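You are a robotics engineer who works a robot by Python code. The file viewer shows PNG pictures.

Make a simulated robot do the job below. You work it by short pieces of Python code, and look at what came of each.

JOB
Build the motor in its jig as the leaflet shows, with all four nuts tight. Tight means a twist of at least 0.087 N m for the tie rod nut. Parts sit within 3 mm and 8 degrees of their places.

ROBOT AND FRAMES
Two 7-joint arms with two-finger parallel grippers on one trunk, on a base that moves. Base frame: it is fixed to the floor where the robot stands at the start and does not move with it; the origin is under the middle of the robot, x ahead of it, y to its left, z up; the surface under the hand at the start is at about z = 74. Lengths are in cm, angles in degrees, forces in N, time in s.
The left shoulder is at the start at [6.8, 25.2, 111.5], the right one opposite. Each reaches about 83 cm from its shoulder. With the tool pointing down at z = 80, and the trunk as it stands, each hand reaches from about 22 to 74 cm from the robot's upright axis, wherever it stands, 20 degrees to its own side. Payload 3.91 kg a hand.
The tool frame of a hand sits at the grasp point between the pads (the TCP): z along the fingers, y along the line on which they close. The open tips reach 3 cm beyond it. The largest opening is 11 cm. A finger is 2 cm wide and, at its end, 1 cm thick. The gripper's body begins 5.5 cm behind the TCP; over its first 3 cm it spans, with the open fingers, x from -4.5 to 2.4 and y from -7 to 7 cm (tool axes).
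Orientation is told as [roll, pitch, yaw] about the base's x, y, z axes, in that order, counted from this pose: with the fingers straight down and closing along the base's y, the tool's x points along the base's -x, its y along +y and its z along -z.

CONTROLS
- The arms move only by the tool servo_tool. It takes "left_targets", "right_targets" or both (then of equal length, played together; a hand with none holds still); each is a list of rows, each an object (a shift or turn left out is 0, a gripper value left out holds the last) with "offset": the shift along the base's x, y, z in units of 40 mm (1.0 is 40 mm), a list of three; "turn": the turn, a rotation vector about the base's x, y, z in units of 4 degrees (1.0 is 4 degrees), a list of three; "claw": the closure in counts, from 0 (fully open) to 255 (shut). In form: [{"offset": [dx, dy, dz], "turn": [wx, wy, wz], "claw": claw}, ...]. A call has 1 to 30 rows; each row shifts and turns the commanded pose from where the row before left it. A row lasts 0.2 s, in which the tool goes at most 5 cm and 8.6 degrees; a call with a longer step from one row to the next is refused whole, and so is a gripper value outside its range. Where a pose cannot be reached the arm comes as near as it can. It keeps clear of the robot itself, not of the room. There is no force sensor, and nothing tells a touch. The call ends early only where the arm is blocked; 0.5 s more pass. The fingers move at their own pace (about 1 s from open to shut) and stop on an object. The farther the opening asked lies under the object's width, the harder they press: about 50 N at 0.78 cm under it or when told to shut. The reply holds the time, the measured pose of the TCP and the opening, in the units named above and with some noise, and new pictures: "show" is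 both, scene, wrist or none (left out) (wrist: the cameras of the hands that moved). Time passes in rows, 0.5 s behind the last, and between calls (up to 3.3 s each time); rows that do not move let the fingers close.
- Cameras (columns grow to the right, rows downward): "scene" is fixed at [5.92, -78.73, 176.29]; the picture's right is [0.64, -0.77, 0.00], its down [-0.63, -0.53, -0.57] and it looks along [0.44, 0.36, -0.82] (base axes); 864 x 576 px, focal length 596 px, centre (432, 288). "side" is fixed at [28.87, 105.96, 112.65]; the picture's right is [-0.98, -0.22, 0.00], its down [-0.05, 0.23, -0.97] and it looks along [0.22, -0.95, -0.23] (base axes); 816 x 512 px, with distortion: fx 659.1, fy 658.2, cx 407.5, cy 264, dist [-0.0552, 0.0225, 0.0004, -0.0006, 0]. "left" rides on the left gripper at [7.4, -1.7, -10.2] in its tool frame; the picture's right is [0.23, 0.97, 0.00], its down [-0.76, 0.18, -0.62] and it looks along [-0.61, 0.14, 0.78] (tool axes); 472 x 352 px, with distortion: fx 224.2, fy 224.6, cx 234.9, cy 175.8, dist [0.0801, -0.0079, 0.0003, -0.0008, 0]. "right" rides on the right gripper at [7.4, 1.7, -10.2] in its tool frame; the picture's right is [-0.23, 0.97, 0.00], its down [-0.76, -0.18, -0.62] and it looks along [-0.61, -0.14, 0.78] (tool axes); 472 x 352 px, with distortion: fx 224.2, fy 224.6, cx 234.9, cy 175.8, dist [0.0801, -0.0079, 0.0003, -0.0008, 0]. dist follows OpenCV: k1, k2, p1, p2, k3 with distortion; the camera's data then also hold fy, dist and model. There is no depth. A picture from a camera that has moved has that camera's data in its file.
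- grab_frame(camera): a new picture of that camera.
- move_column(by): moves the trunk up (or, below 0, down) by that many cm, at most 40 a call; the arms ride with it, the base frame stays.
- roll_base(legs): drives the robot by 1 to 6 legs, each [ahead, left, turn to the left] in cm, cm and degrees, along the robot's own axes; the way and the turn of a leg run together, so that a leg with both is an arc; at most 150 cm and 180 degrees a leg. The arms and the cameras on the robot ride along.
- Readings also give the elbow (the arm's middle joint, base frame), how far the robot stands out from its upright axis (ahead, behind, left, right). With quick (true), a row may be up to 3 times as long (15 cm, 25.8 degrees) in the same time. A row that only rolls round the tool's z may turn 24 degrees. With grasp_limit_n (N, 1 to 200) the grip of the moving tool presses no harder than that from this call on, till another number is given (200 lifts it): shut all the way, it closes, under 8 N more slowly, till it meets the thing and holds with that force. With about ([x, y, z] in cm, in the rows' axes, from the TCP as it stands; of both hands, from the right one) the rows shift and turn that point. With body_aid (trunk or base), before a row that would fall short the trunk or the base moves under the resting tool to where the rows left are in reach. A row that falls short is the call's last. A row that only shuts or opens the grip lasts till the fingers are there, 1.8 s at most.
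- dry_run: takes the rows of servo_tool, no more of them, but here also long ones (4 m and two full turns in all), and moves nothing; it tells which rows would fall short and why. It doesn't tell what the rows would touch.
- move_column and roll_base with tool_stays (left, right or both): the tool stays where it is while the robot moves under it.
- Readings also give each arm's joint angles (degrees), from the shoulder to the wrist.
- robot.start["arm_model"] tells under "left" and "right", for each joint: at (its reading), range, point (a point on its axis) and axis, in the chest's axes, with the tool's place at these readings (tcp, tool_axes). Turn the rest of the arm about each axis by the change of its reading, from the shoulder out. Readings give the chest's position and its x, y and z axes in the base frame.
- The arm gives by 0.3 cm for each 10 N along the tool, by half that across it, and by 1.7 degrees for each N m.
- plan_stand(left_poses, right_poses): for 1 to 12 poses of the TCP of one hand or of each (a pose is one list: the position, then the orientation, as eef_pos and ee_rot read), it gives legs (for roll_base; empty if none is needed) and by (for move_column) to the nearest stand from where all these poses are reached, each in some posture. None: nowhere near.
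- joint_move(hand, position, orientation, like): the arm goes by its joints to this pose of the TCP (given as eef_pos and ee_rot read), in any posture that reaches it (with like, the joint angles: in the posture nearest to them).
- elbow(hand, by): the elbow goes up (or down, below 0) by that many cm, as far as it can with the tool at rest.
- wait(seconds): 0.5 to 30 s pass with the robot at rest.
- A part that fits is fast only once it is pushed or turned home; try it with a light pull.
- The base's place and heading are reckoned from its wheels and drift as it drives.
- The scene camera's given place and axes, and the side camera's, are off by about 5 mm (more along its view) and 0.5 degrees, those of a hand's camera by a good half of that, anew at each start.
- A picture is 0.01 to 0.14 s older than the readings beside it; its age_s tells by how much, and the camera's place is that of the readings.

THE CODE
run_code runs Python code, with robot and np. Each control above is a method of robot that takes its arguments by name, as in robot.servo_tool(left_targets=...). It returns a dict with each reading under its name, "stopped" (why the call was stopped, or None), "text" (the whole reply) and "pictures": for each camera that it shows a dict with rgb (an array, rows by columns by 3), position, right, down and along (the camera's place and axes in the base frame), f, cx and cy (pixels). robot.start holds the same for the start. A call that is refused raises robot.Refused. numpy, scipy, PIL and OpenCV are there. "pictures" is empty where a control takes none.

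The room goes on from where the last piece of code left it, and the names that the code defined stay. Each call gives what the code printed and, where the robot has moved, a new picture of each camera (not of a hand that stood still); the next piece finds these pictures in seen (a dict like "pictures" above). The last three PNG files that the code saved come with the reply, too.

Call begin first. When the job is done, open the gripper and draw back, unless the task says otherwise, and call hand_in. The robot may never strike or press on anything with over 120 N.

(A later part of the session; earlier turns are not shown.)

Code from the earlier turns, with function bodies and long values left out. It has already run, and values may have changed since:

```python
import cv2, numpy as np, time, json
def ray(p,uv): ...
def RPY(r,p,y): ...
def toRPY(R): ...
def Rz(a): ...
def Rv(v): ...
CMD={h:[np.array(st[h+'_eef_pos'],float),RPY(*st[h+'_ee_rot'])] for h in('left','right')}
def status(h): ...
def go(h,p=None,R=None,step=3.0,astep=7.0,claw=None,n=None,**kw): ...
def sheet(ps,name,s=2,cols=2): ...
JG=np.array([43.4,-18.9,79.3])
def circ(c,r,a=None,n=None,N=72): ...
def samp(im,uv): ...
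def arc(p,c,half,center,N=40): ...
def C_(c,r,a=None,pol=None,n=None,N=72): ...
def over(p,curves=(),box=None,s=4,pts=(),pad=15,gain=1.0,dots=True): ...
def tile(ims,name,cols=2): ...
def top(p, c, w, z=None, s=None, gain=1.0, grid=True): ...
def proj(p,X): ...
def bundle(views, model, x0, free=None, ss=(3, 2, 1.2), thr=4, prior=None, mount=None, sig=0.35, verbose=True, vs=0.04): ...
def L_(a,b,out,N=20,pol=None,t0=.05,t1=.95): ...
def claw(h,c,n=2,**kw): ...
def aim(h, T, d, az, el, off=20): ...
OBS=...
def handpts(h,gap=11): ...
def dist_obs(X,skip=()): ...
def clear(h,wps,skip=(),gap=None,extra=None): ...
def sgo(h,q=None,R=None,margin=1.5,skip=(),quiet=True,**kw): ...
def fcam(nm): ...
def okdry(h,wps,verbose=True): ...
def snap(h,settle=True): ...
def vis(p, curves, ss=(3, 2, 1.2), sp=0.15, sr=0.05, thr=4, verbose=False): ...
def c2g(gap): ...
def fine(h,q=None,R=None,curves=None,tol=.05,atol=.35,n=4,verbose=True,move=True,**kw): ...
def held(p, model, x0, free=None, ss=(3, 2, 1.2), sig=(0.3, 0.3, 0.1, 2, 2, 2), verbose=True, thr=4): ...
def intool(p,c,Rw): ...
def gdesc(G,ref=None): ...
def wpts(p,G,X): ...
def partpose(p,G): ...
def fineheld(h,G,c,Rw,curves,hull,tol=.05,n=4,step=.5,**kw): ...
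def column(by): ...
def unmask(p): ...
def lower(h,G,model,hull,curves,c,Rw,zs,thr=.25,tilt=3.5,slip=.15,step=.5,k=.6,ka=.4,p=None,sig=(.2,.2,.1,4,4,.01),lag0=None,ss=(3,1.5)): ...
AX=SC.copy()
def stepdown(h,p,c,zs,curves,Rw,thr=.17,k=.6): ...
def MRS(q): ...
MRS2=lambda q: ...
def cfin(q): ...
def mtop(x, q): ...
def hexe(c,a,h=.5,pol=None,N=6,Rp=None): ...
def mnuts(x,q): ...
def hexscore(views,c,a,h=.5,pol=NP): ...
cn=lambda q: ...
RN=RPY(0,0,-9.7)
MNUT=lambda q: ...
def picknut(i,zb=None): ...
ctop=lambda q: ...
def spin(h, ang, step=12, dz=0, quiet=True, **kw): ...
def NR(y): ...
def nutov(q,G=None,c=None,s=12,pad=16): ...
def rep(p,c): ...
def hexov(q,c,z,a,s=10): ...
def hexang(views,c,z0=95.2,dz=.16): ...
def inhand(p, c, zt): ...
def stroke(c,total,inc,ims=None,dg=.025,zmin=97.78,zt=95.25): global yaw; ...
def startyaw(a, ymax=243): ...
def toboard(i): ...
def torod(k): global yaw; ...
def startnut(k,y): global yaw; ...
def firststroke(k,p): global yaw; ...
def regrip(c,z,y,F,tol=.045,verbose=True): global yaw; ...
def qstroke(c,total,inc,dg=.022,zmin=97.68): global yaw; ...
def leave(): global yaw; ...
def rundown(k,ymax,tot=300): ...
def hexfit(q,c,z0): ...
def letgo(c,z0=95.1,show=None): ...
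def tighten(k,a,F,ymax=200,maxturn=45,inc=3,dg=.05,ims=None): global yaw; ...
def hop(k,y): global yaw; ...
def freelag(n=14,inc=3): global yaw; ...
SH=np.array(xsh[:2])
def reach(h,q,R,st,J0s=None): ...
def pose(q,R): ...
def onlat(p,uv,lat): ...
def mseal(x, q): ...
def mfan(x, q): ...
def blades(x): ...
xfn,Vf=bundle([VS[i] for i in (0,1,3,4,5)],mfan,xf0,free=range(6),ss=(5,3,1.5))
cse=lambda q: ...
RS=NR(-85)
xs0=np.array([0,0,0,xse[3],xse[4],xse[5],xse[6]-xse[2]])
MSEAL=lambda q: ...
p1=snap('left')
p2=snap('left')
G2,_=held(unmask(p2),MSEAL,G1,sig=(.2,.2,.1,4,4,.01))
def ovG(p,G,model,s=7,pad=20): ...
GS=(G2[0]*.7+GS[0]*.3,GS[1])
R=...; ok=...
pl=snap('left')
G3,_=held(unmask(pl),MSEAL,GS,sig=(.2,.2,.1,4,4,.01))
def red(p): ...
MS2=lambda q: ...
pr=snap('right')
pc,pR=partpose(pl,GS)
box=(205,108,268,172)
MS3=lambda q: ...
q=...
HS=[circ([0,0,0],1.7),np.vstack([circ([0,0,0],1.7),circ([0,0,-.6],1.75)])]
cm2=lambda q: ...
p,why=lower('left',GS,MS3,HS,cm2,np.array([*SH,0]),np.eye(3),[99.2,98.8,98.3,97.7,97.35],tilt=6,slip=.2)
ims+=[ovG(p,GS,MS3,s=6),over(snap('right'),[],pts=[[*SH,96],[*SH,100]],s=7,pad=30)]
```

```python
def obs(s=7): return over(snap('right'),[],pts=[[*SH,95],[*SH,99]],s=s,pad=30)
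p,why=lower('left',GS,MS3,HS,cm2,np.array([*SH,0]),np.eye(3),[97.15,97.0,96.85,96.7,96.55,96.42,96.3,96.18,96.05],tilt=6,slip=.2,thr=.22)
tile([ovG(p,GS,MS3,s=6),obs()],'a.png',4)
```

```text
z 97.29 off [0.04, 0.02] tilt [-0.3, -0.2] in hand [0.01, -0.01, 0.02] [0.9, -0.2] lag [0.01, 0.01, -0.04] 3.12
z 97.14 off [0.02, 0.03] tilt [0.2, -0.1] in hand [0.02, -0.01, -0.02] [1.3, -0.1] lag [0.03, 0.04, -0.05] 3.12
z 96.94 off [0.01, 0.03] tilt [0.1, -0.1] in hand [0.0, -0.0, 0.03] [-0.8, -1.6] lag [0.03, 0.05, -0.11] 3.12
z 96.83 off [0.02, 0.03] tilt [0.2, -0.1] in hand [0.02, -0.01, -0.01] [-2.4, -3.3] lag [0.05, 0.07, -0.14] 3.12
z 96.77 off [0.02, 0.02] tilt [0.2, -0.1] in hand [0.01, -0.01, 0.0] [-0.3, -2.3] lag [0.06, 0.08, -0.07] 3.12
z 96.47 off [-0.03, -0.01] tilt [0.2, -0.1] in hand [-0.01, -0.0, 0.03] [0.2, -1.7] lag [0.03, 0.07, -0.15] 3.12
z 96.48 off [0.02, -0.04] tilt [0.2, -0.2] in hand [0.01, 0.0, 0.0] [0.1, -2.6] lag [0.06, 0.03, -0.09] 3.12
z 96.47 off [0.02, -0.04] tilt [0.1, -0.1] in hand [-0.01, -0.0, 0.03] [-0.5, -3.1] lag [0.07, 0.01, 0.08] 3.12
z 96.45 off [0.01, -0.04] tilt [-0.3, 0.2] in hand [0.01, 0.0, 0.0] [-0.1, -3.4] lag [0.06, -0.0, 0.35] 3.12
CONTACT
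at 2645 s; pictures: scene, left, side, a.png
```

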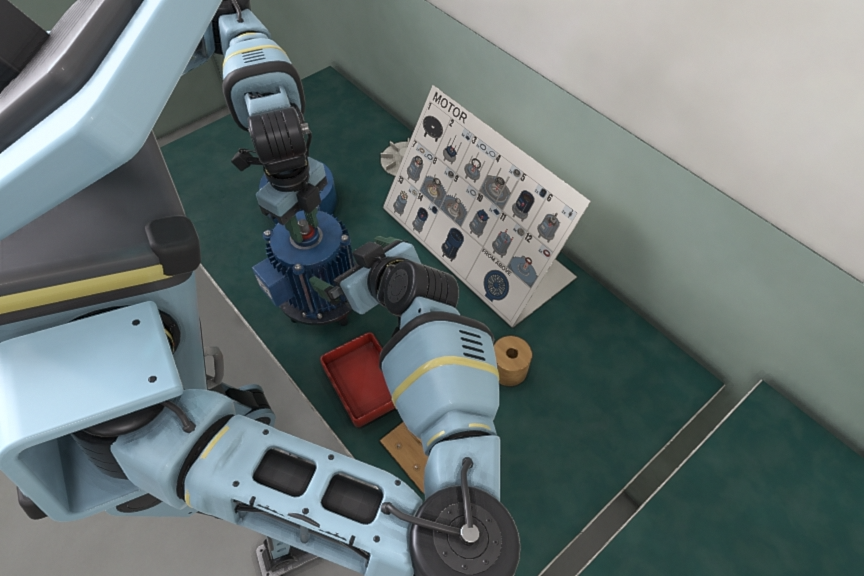

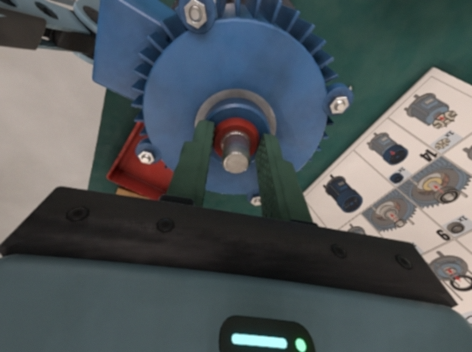

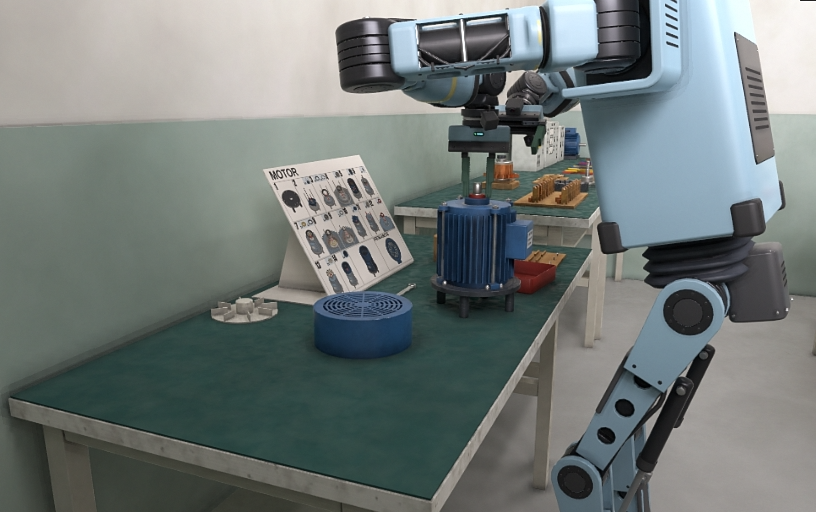

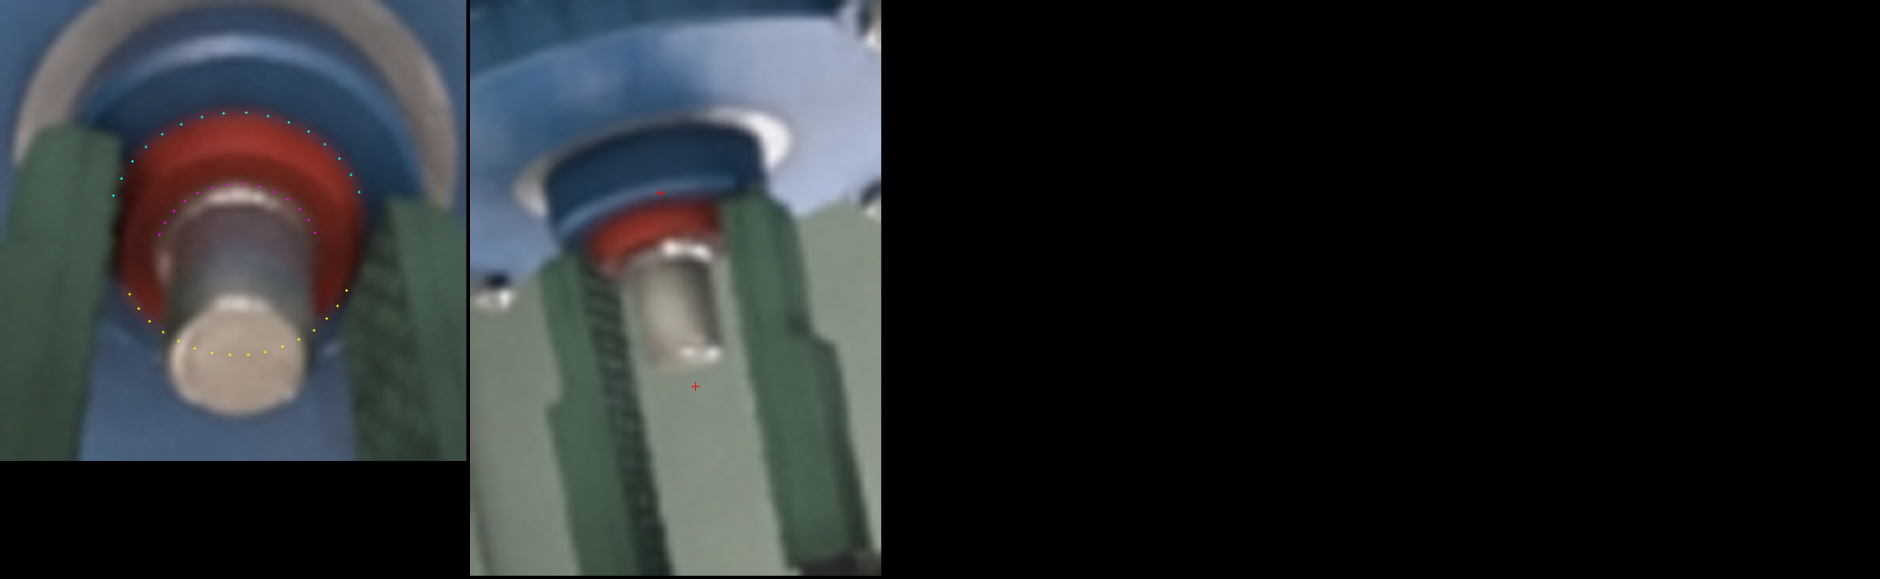

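```python
go('left',CMD['left'][0]+[0,0,.3],quiet=True)
print(claw('left',c2g(4.2),grasp_limit_n=200))
def sealfit(views,z0=96.45):
    m=lambda x,q:(lambda c,b:[C_(c,xs0[3],arc(q,c,100,180,20),pol=[-1,.5,.5]),C_(b,xs0[5],arc(q,b,70,0,16),pol=[-1,.5,.5]),C_(c,xs0[3],arc(q,c,50,0,10),pol=None)])(np.array(x[:3]),np.array([x[0],x[1],x[2]-.6]))+ctop(q)
    return bundle(views,m,[*SH,z0],ss=(2,1.2))
go('left',CMD['left'][0]+[0,0,1.2],quiet=True,step=.5)
pa=vis(snap('left'),ctop,sp=.1);ra=snap('right')
print(claw('left',c2g(2.2)))
c=np.array([*SH,0]);p=fine('left',[*SH,99.9],RS,curves=ctop,step=.3,tol=.04,n=3)
p,hit=stepdown('left',p,c,[99.6,99.45,99.3,99.15],ctop,RS,thr=.2)
for i in range(2):
    if (p['T']-CMD['left'][0])[2]<.55:
        go('left',CMD['left'][0]-[0,0,.2],quiet=True);p=vis(snap('left'),ctop,sp=.1);print(np.round(p['T'],2),np.round(p['T']-CMD['left'][0],2))
im=obs()
go('left',CMD['left'][0]+[0,0,1.2],quiet=True,step=.5);claw('left',c2g(4.5));go('left',CMD['left'][0]+[0,0,.5],quiet=True)
pb=vis(snap('left'),ctop,sp=.1);rb=snap('right')
tile([over(ra,[],pts=[[*SH,95],[*SH,99]],s=9,pad=25),im,over(rb,[],pts=[[*SH,95],[*SH,99]],s=9,pad=25)],'a.png',3)
```

```text
4.2
2.22
fine left [ 43.47 -18.56  99.9 ] err [-0.059, -0.002, 0.001] [-0.01 -0.16 -0.05] it 3 mad 0.37 n 248 [98.9, 37.0, -93.3, 135.1, 82.0, -88.5, 35.4] [56.57, 9.51, 120.1]
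z 99.66 off [-0.01  0.04] [-0.05 -0.15 -0.03] lag [-0.01  0.04  0.06]
z 99.46 off [-0.02  0.03] [ 0.01 -0.13 -0.07] lag [-0.01  0.06  0.07]
z 99.37 off [-0.    0.02] [ 0.1  -0.07 -0.06] lag [0.   0.06 0.15]
z 99.36 off [-0.01  0.01] [ 0.1  -0.12 -0.07] lag [-0.    0.06  0.36]
CONTACT
[ 43.46 -18.55  99.36] [-0.    0.06  0.56]
at 2663 s; pictures: scene, left, side, a.png
```

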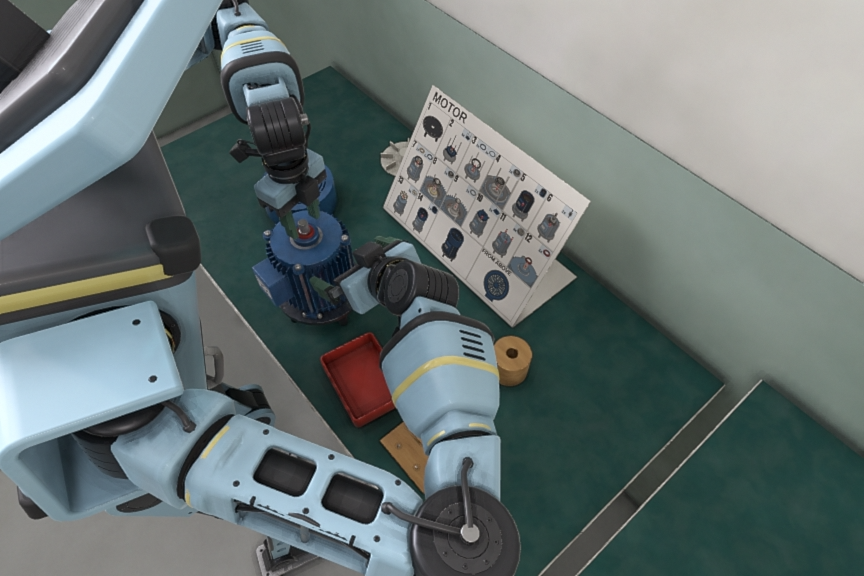

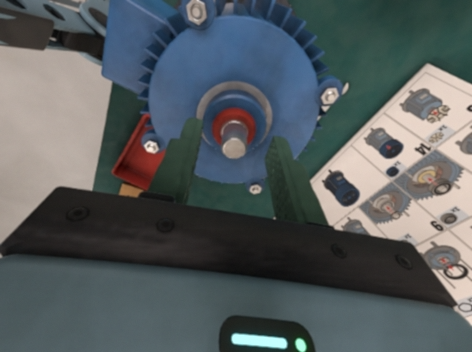

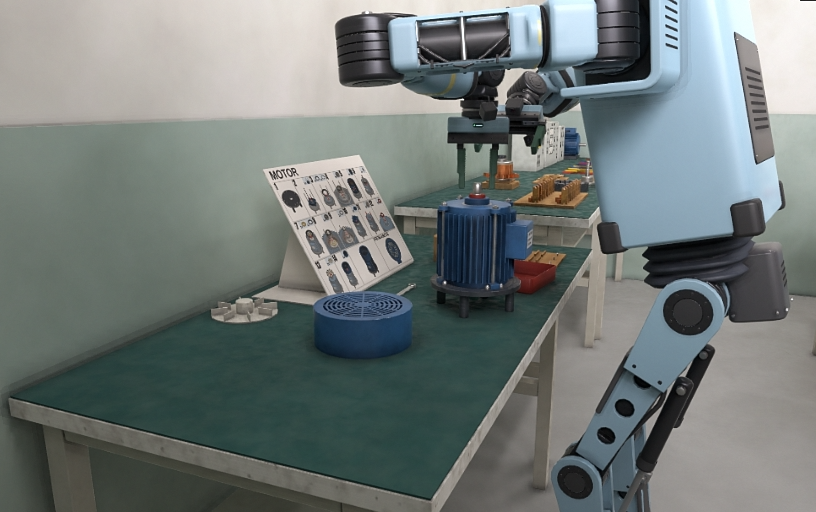

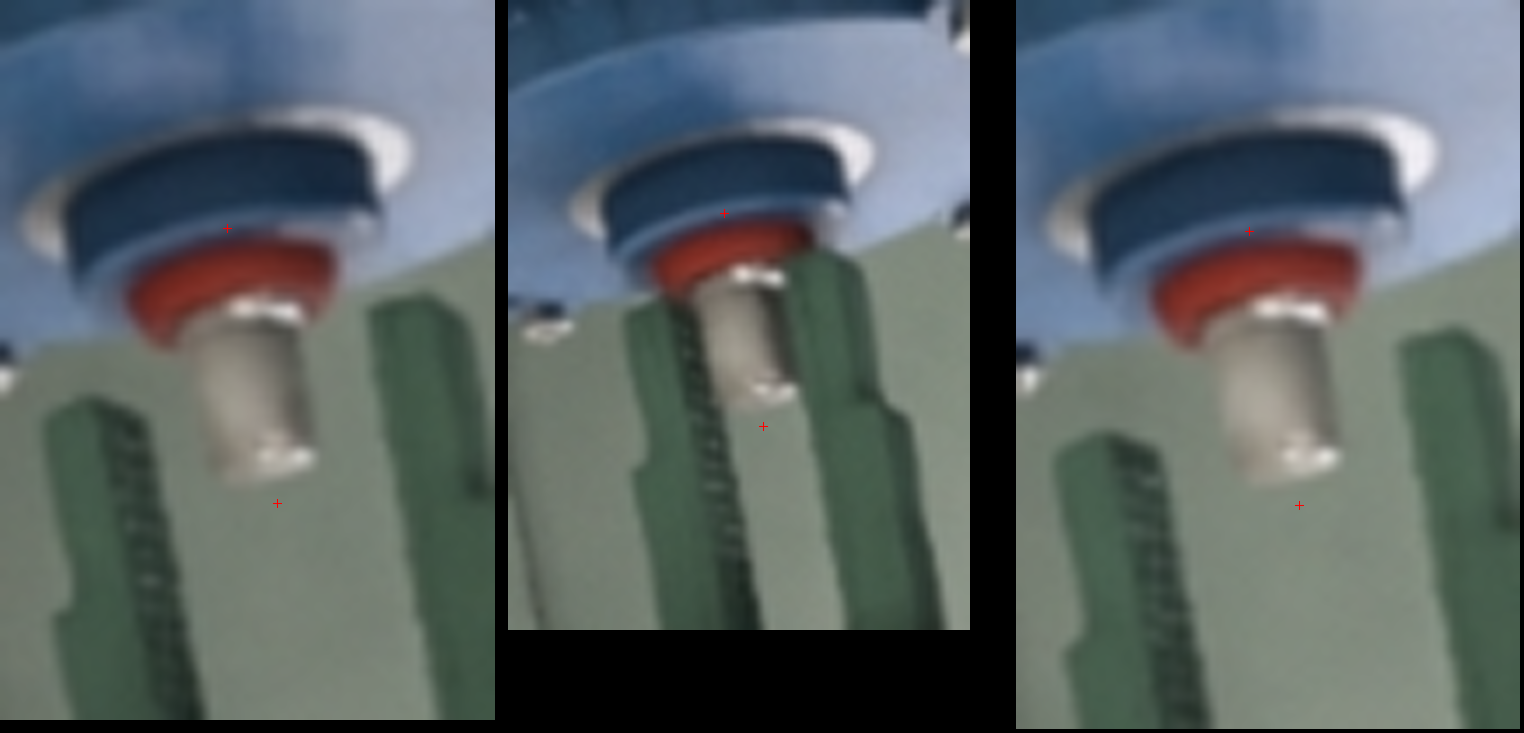

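```python
def mblade(x,q):
    o=[]
    for k in range(8):
        t=np.radians(x[6]+45*k);u=np.array([np.cos(t),np.sin(t),0]);v=np.array([-u[1],u[0],0]);c=np.array([x[0],x[1],x[7]])
        for s in (-1,1): o.append(L_(c+3.2*u+s*x[10]*v,c+5.7*u+s*x[10]*v,s*v,6,pol=[-.33]*3))
    return o
Vb=[Vf[i] for i in (1,3,4)]
def ridge(x):
    s=0
    for p in Vb:
        X=blades(np.r_[x[:8],3.2,5.7]);s+=samp(p['rgb'].astype(np.float32),proj(p,X).reshape(-1,1,2)).sum()
    return s
best=max((ridge(np.r_[xfn[:6],a,z]),a,z) for a in np.arange(-45,0,1.) for z in np.arange(75.2,76.6,.05));print(best)
xf=np.r_[xfn[:6],best[1],best[2],3,6,.1]
xf,Vf2=bundle(Vf,lambda x,q:mfan(x,q)+mblade(x,q),xf,free=[0,1,2,3,4,5,6,7,10],ss=(2,1.2))
tile([top(p,[*xf[:2],xf[7]],14,s=55) for p in (Vf2[1],Vf2[3])],'a.png',2)
tile([over(p,mfan(xf,p)+[blades(xf)],s=5,pad=12) for p in Vf2[3:]],'b.png',2)
```

```text
(np.float32(90943.05), np.float64(-10.0), np.float64(75.64999999999998))
fit [85.519, -4.224, 74.346, 6.242, 76.597, 1.6, -10.104, 75.662, 3.0, 6.0, 0.121] 
 sd [0.047, 0.038, 0.062, 0.021, 0.055, 0.007, 0.037, 0.058, 0.002] n [103, 167, 139, 170, 167] mad px 0.166 view corr [0.034, 0.007, 0.035, 0.006, 0.01, 0.011]
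at 2663 s; pictures: a.png, b.png
```

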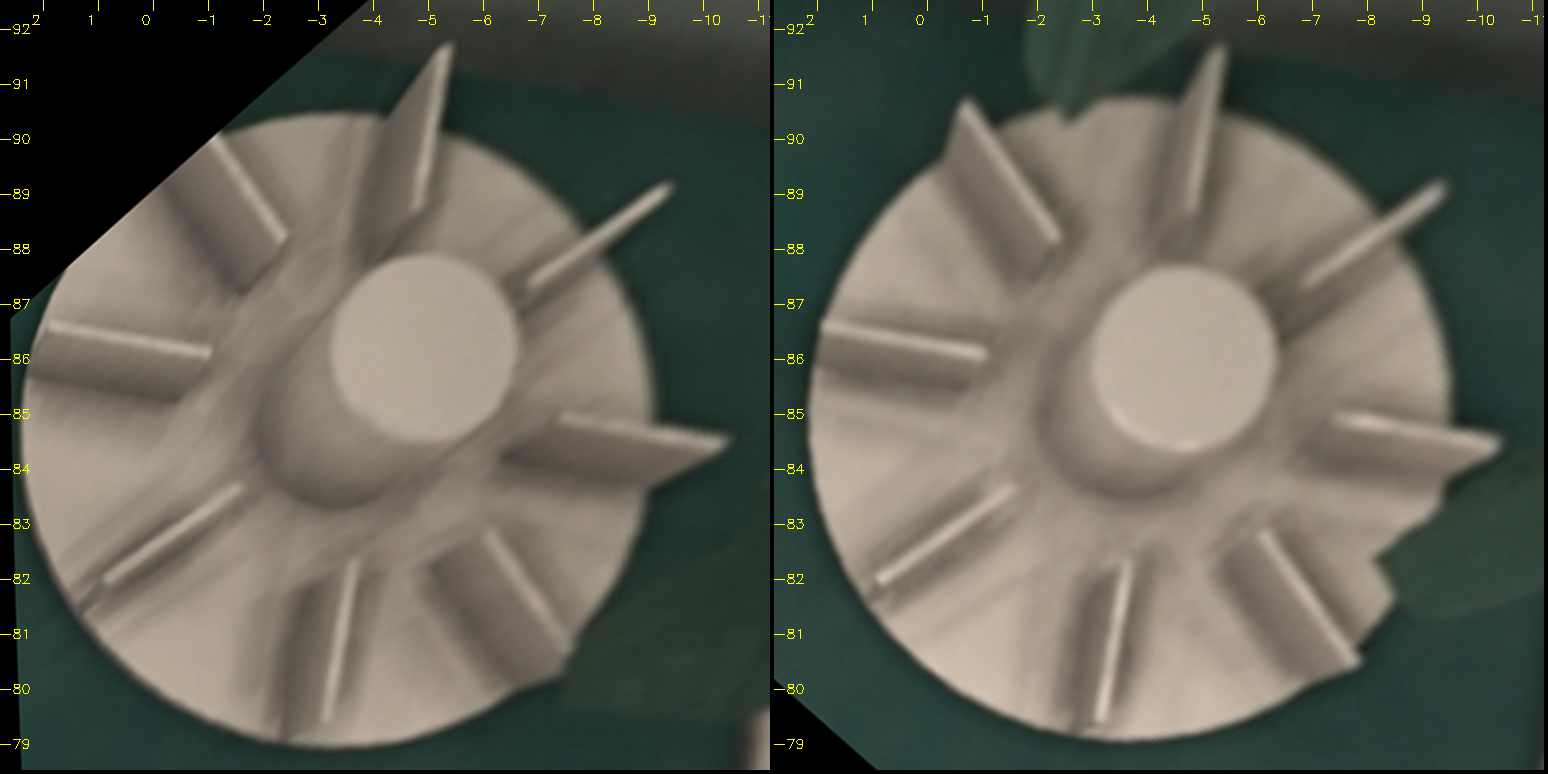

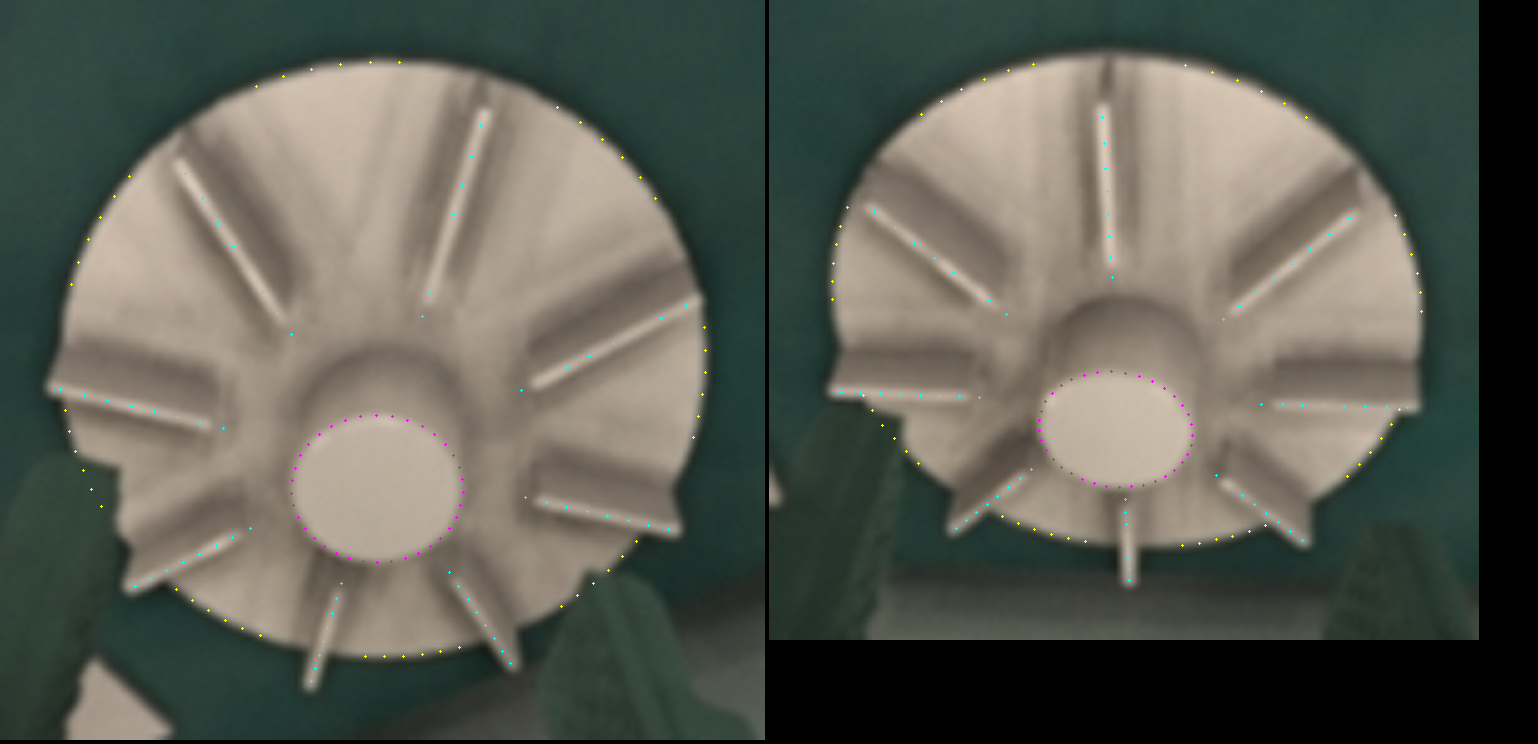

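```python
pS=fcam('scene');pD=fcam('side')
def plane(p,u1,u2):
    a,b_=ray(p,u1)[0],ray(p,u2)[0];n=np.cross(a,b_);n/=np.linalg.norm(n);return n,n@np.array(p['position'])
def vedge(p,u,v0,v1):
    g=p['rgb'][v0:v1,u-2:u+3].astype(float).mean((1,2));d=abs(np.diff(g));i=d.argmax();return (u,v0+i+.5)
e1,e2=vedge(pS,480,20,50),vedge(pS,840,250,285);e3,e4=vedge(pD,20,112,138),vedge(pD,250,105,130);print(e1,e2,e3,e4)
n1,d1=plane(pS,e1,e2);n2,d2=plane(pD,e3,e4)
for y_ in (-40,-4,20):
    xz=np.linalg.solve([[n1[0],n1[2]],[n2[0],n2[2]]],[d1-n1[1]*y_,d2-n2[1]*y_]);print(y_,np.round(xz,1),'along',round((np.array([xz[0],y_])-JG[:2])@Rz(-9.55)[:2,0],1))
FN=np.array([xf[0],xf[1],xf[4]])
for y in (12.4,-32.6,-77.6,-122.6):
    P=np.array([*FN[:2],78.0])+handpts('left',3.9)@NR(y).T;d=dist_obs(P,('table','fan'));print(y,{k:round(float(v),1) for k,v in d.items() if v<6})
```

```text
(480, np.float64(33.5)) (840, np.float64(266.5)) (20, np.float64(123.5)) (250, np.float64(118.5))
-40 [ 89.3 109.9] along 48.8
-4 [ 95.1 110.2] along 48.5
20 [ 98.9 110.4] along 48.3
12.4 {'leaflet': 1.6, 'wall': 3.1}
-32.6 {'leaflet': 1.6, 'wall': 3.0}
-77.6 {'leaflet': 4.1, 'wall': 0.5}
-122.6 {'leaflet': 4.1, 'wall': 0.5}
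at 2663 s; pictures: none, as the robot has not moved
```

```python
sgo('left',[*SH,105],RS,skip=('mshaft','motor','rods'));sgo('left',[62,-2,105],RS)
sgo('right',[48,-48,108],RPY(0,-25,30));sgo('right',[50,-50,104],RN)
column(-7.5)
RF=NR(-32.6);cfan=lambda q: mfan(xf,q)+mblade(xf,q)
claw('left',c2g(3.9),grasp_limit_n=200)
sgo('left',[76,2,92],RF);sgo('left',[FN[0],FN[1]+2,86],RF,margin=1.2);sgo('left',[*FN[:2],82.5],RF,margin=1.2,step=1.5);status('left')
p=fine('left',[*FN[:2],80.6],RF,curves=cfan,step=.8,tol=.04,n=3)
tile([over(p,cfan(p),s=4,pad=12)],'a.png',1)
```

```text
column None [15.49, -20.03, 115.52] [120.2, 70.8, -77.6, 120.6, 99.6, -103.2, -11.9] [138.6, 35.0, -104.0, 105.5, 107.5, -84.8, 54.9]
left pos [85.51 -4.37 82.48] rpy [ -0.2  -0.2 -32.8] gap 3.94 err [-0.01 -0.14 -0.02] [-0.28 -0.06 -0.26] J [101.8, 39.2, -85.1, 50.3, 84.3, -79.3, 0.2] t 2678.1
fine left [85.52 -4.22 80.6 ] err [-0.027, 0.025, -0.018] [-0.29 -0.11 -0.31] it 1 mad 0.23 n 142 [99.6, 37.6, -86.0, 47.0, 84.8, -76.6, -1.3] [58.65, 8.89, 106.99]
at 2681 s; pictures: scene, right, left, side, a.png
```

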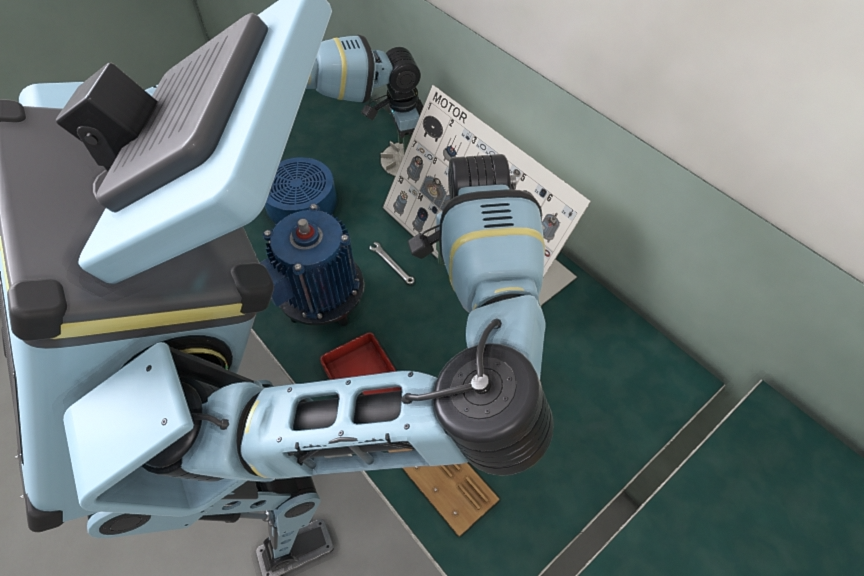

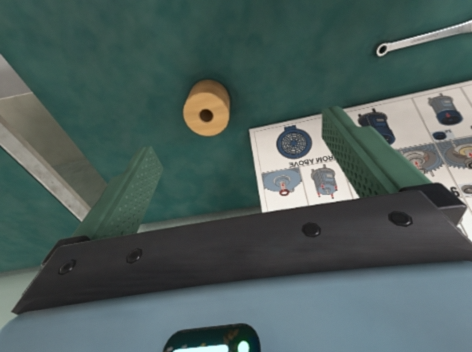

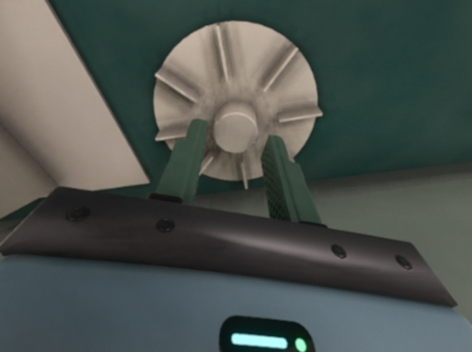

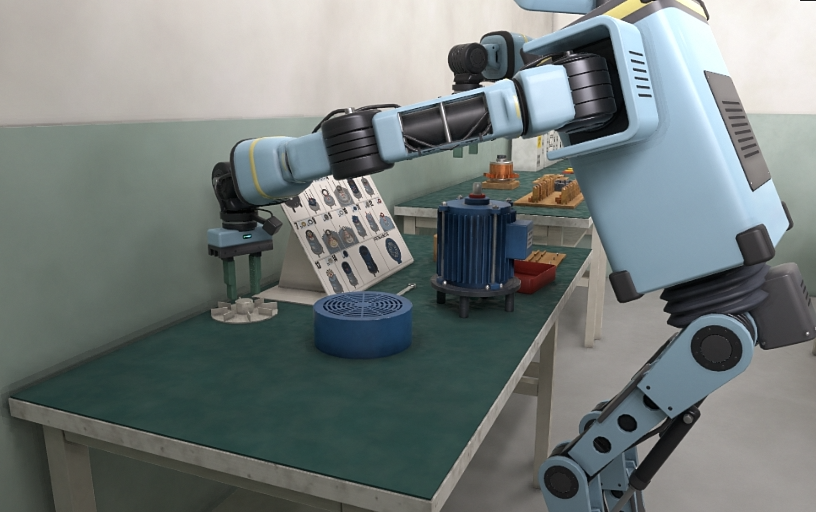

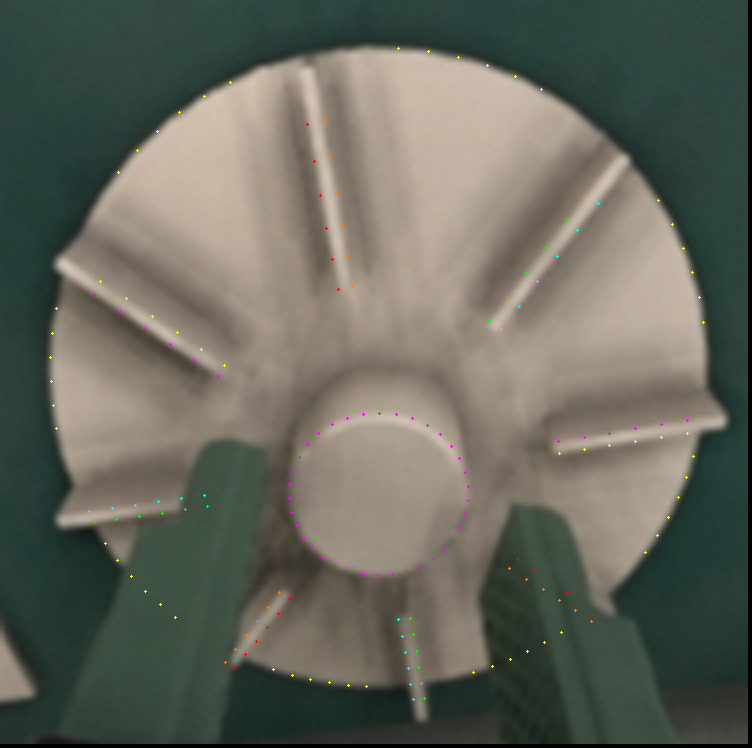

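```python
p,hit=stepdown('left',p,FN,[79.8,79.0,78.4,77.87],cfan,RF,thr=.2)
assert not hit and np.linalg.norm(p['T'][:2]-FN[:2])<.12
if np.linalg.norm(p['T'][:2]-FN[:2])>.05: p,hit=stepdown('left',p,FN,[77.87],cfan,RF,thr=.2)
GF=intool(p,FN,np.eye(3));gdesc(GF)
print(claw('left',255,n=4,grasp_limit_n=30))
xf0=xf.copy();xf0[:2]=0;xf0[[2,4,7]]-=xf[4];MFAN=lambda q: mfan(xf0,q)+mblade(xf0,q)
p1=snap('left');G1,_=held(unmask(p1),MFAN,GF,sig=(.2,.2,.1,3,3,3))
go('left',CMD['left'][0]+[0,0,.8],step=.2,quiet=True);go('left',CMD['left'][0]+[0,.5,2.5],step=1,quiet=True)
p2=snap('left');G2,_=held(unmask(p2),MFAN,G1,sig=(.2,.2,.1,3,3,3));gdesc(G2);print(p2['gap']);status('left')
tile([ovG(p1,G1,MFAN,s=4,pad=10),ovG(p2,G2,MFAN,s=4,pad=10)],'a.png',2)
```

```text
z 79.77 off [-0.01 -0.01] [-0.34 -0.04 -0.35] lag [ 0.01 -0.02 -0.03]
z 78.93 off [ 0.06 -0.05] [-0.28 -0.07 -0.33] lag [ 0.07 -0.06 -0.1 ]
z 78.43 off [-0.04 -0.01] [-0.29 -0.1  -0.3 ] lag [ 0.01 -0.05 -0.07]
z 77.85 off [-0.08 -0.03] [-0.28 -0.13 -0.38] lag [-0.06 -0.07 -0.09]
z 77.86 off [0.   0.03] [-0.26 -0.13 -0.31] lag [-0.02 -0.03 -0.09]
  t [-0.01, -0.022, 1.265] axis in tool [-0.25, -0.15] lug az 147.09
3.1
held t [-0.008, 0.002, 1.259] rot vs nominal [ 0.14 -0.16  0.03] n 128 mad 0.21
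held t [-0.007, 0.001, 1.262] rot vs nominal [0.03 0.07 0.05] n 127 mad 0.19
  t [-0.007, 0.001, 1.262] axis in tool [-0.27, -0.34] lug az 147.01
3.1
left pos [85.45 -3.64 81.07] rpy [ -0.2  -0.3 -32.9] gap 3.1 err [-0.09  0.03 -0.19] [-0.2  -0.14 -0.22] J [99.5, 38.6, -84.5, 48.2, 83.8, -77.6, -1.3] t 2691.8
at 2692 s; pictures: scene, left, side, a.png
```

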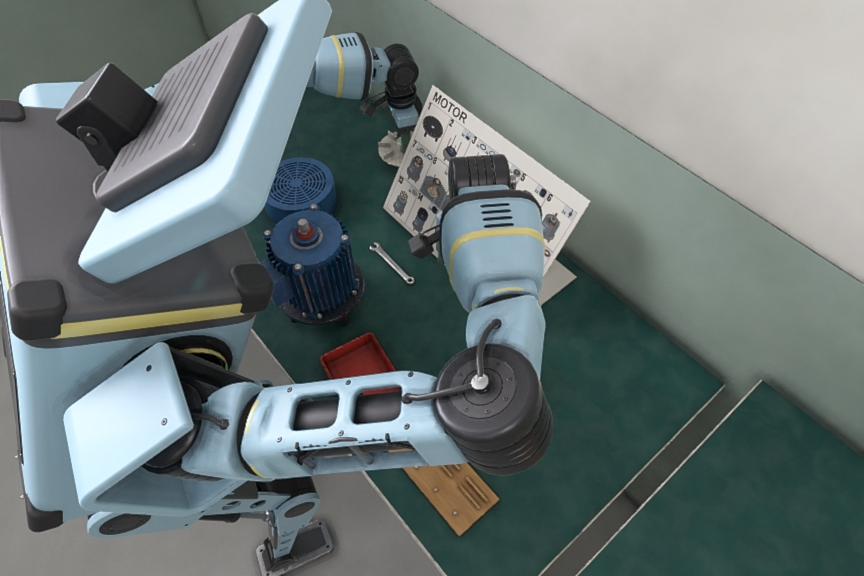

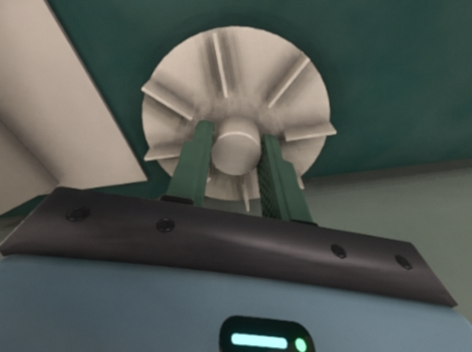

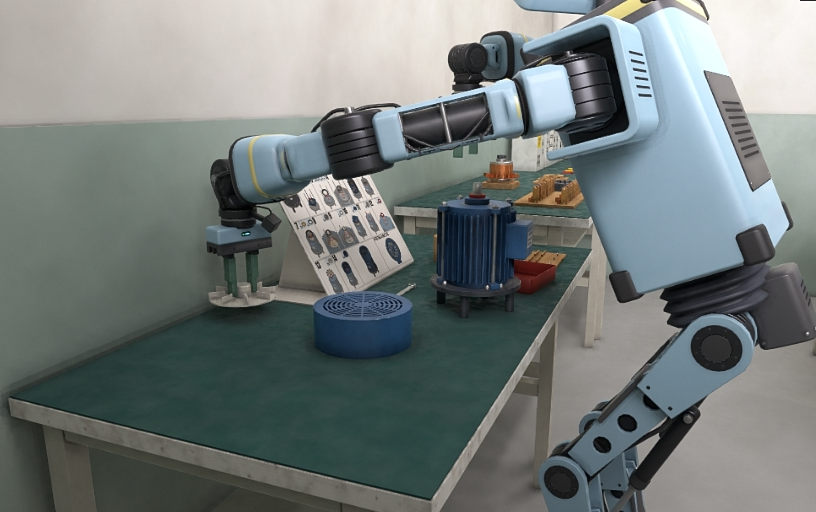

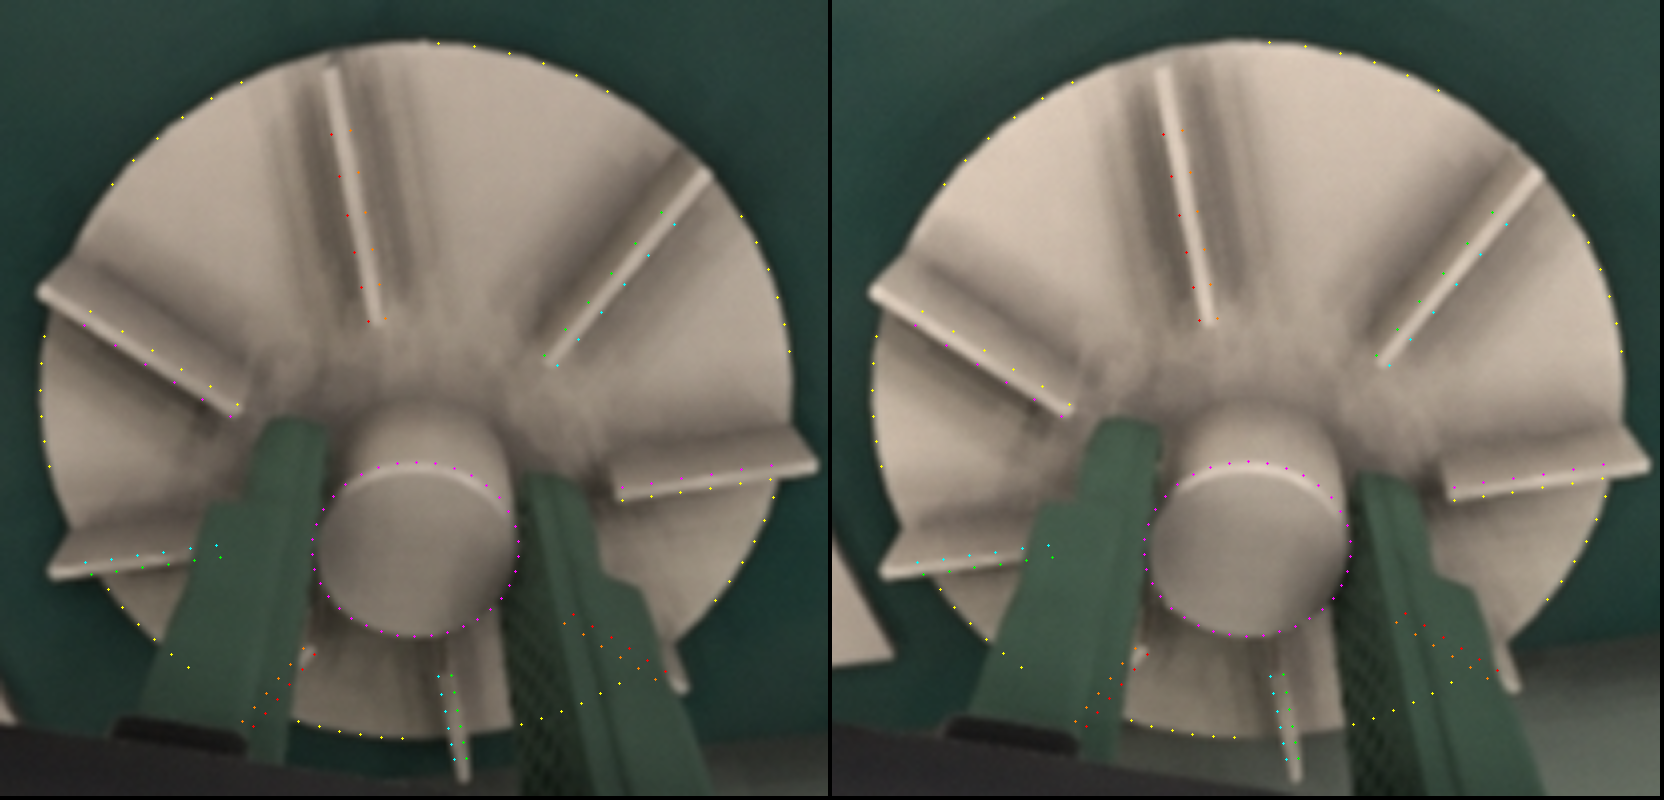

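```python
GF=G2;OBS.pop('fan')
sgo('left',[83,1,86],RF,step=1.5);sgo('left',[72,2,98],RF,step=2);sgo('left',[62,-2,108],RF,step=2)
column(7.5)
RF2=NR(-77.6)
sgo('left',[58,-8,112],RF2,step=2);status('left')
pc,pR=partpose(snap('left'),GF);print(pc)
for az,el,d in ((70,-12,26),(60,-10,28),(80,-8,30),(70,0,30)):
    q,R=aim('right',pc-[0,0,2.6],d,az,el);wp=[(np.array([50,-46,108.]),RPY(0,-40,30)),(q,R)];ok=okdry('right',wp);print(az,el,np.round(q,1),toRPY(R),ok,clear('right',wp))
    if ok: break
```

```text
column None [12.4, -18.73, 123.38] [107.2, 68.1, -86.5, 116.1, 93.7, -95.0, 37.9] [121.0, 31.4, -111.8, 99.6, 102.0, -75.3, 51.3]
left pos [ 58.08  -8.   112.07] rpy [  0.   -0.1 -77.5] gap 3.1 err [ 0.08 -0.    0.07] [-0.1  -0.02  0.04] J [110.9, 59.6, -82.3, 120.1, 99.4, -99.7, 6.1] t 2701.2
[ 58.1   -7.96 110.84]
70 -12 [ 52.9 -21.1 108.9] [  0. -82.  70.] True (6.4, 'rods')
at 2702 s; pictures: scene, left, side
```

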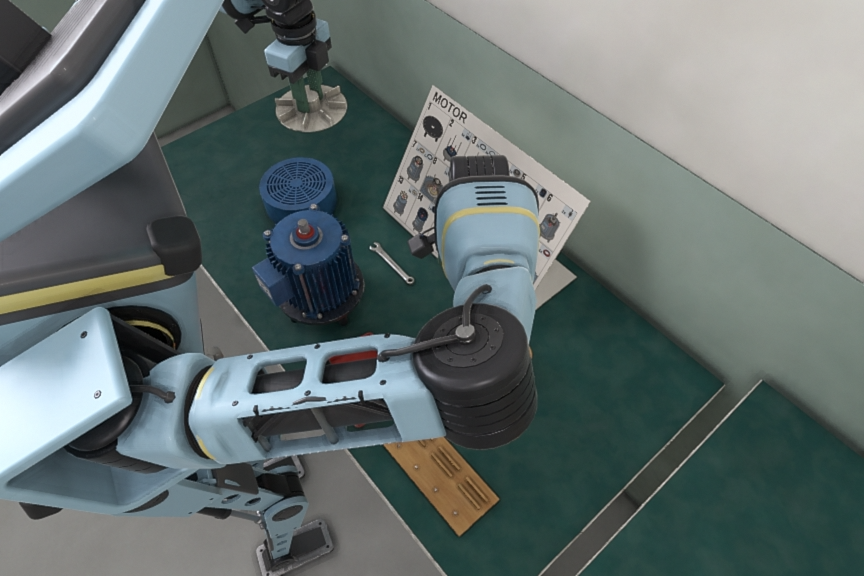

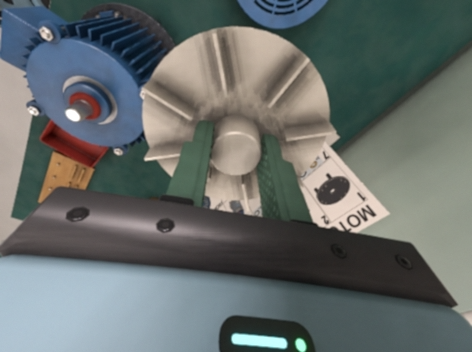

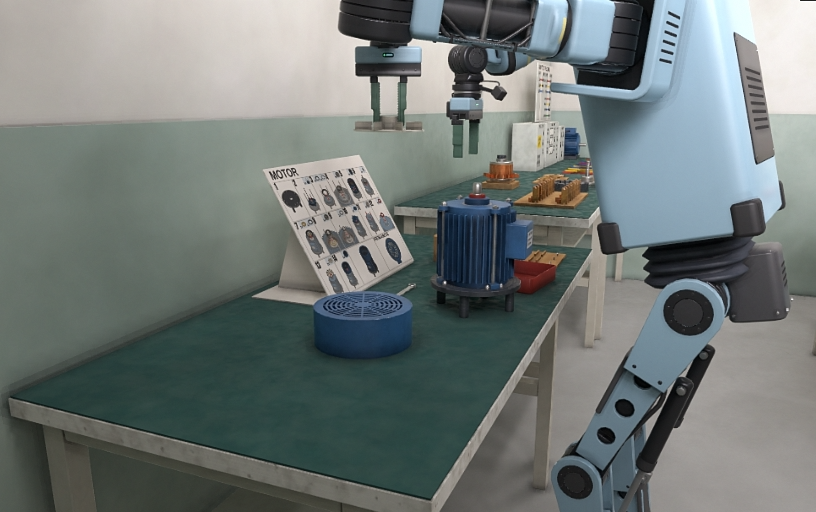

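```python
q,R=aim('right',pc-[0,0,2.6],31,70,-5)
sgo('right',[50,-46,108.],RPY(0,-40,30));sgo('right',q,R)
Rt=Rv(np.array([-np.sin(np.radians(70)),np.cos(np.radians(70)),0])*35)
print(Rt@[0,0,-1])
sgo('left',None,Rt@RF2,astep=4)
pr=snap('right');pl=snap('left');pc2,pR2=partpose(pl,GF)
tile([over(pr,[wpts(pl,GF,circ([0,0,-2.55],6.24)),wpts(pl,GF,circ([0,0,-2.55],.86))],s=7,pad=12,gain=1.4),over(pr,[],pts=[wpts(pl,GF,circ([0,0,-2.55],2.5))[::18]],s=16,pad=4,gain=1.4)],'a.png',2)
sgo('left',None,RF2,astep=4)
```

```text
[-0.2  -0.54 -0.82]
at 2711 s; pictures: scene, right, side, a.png
```

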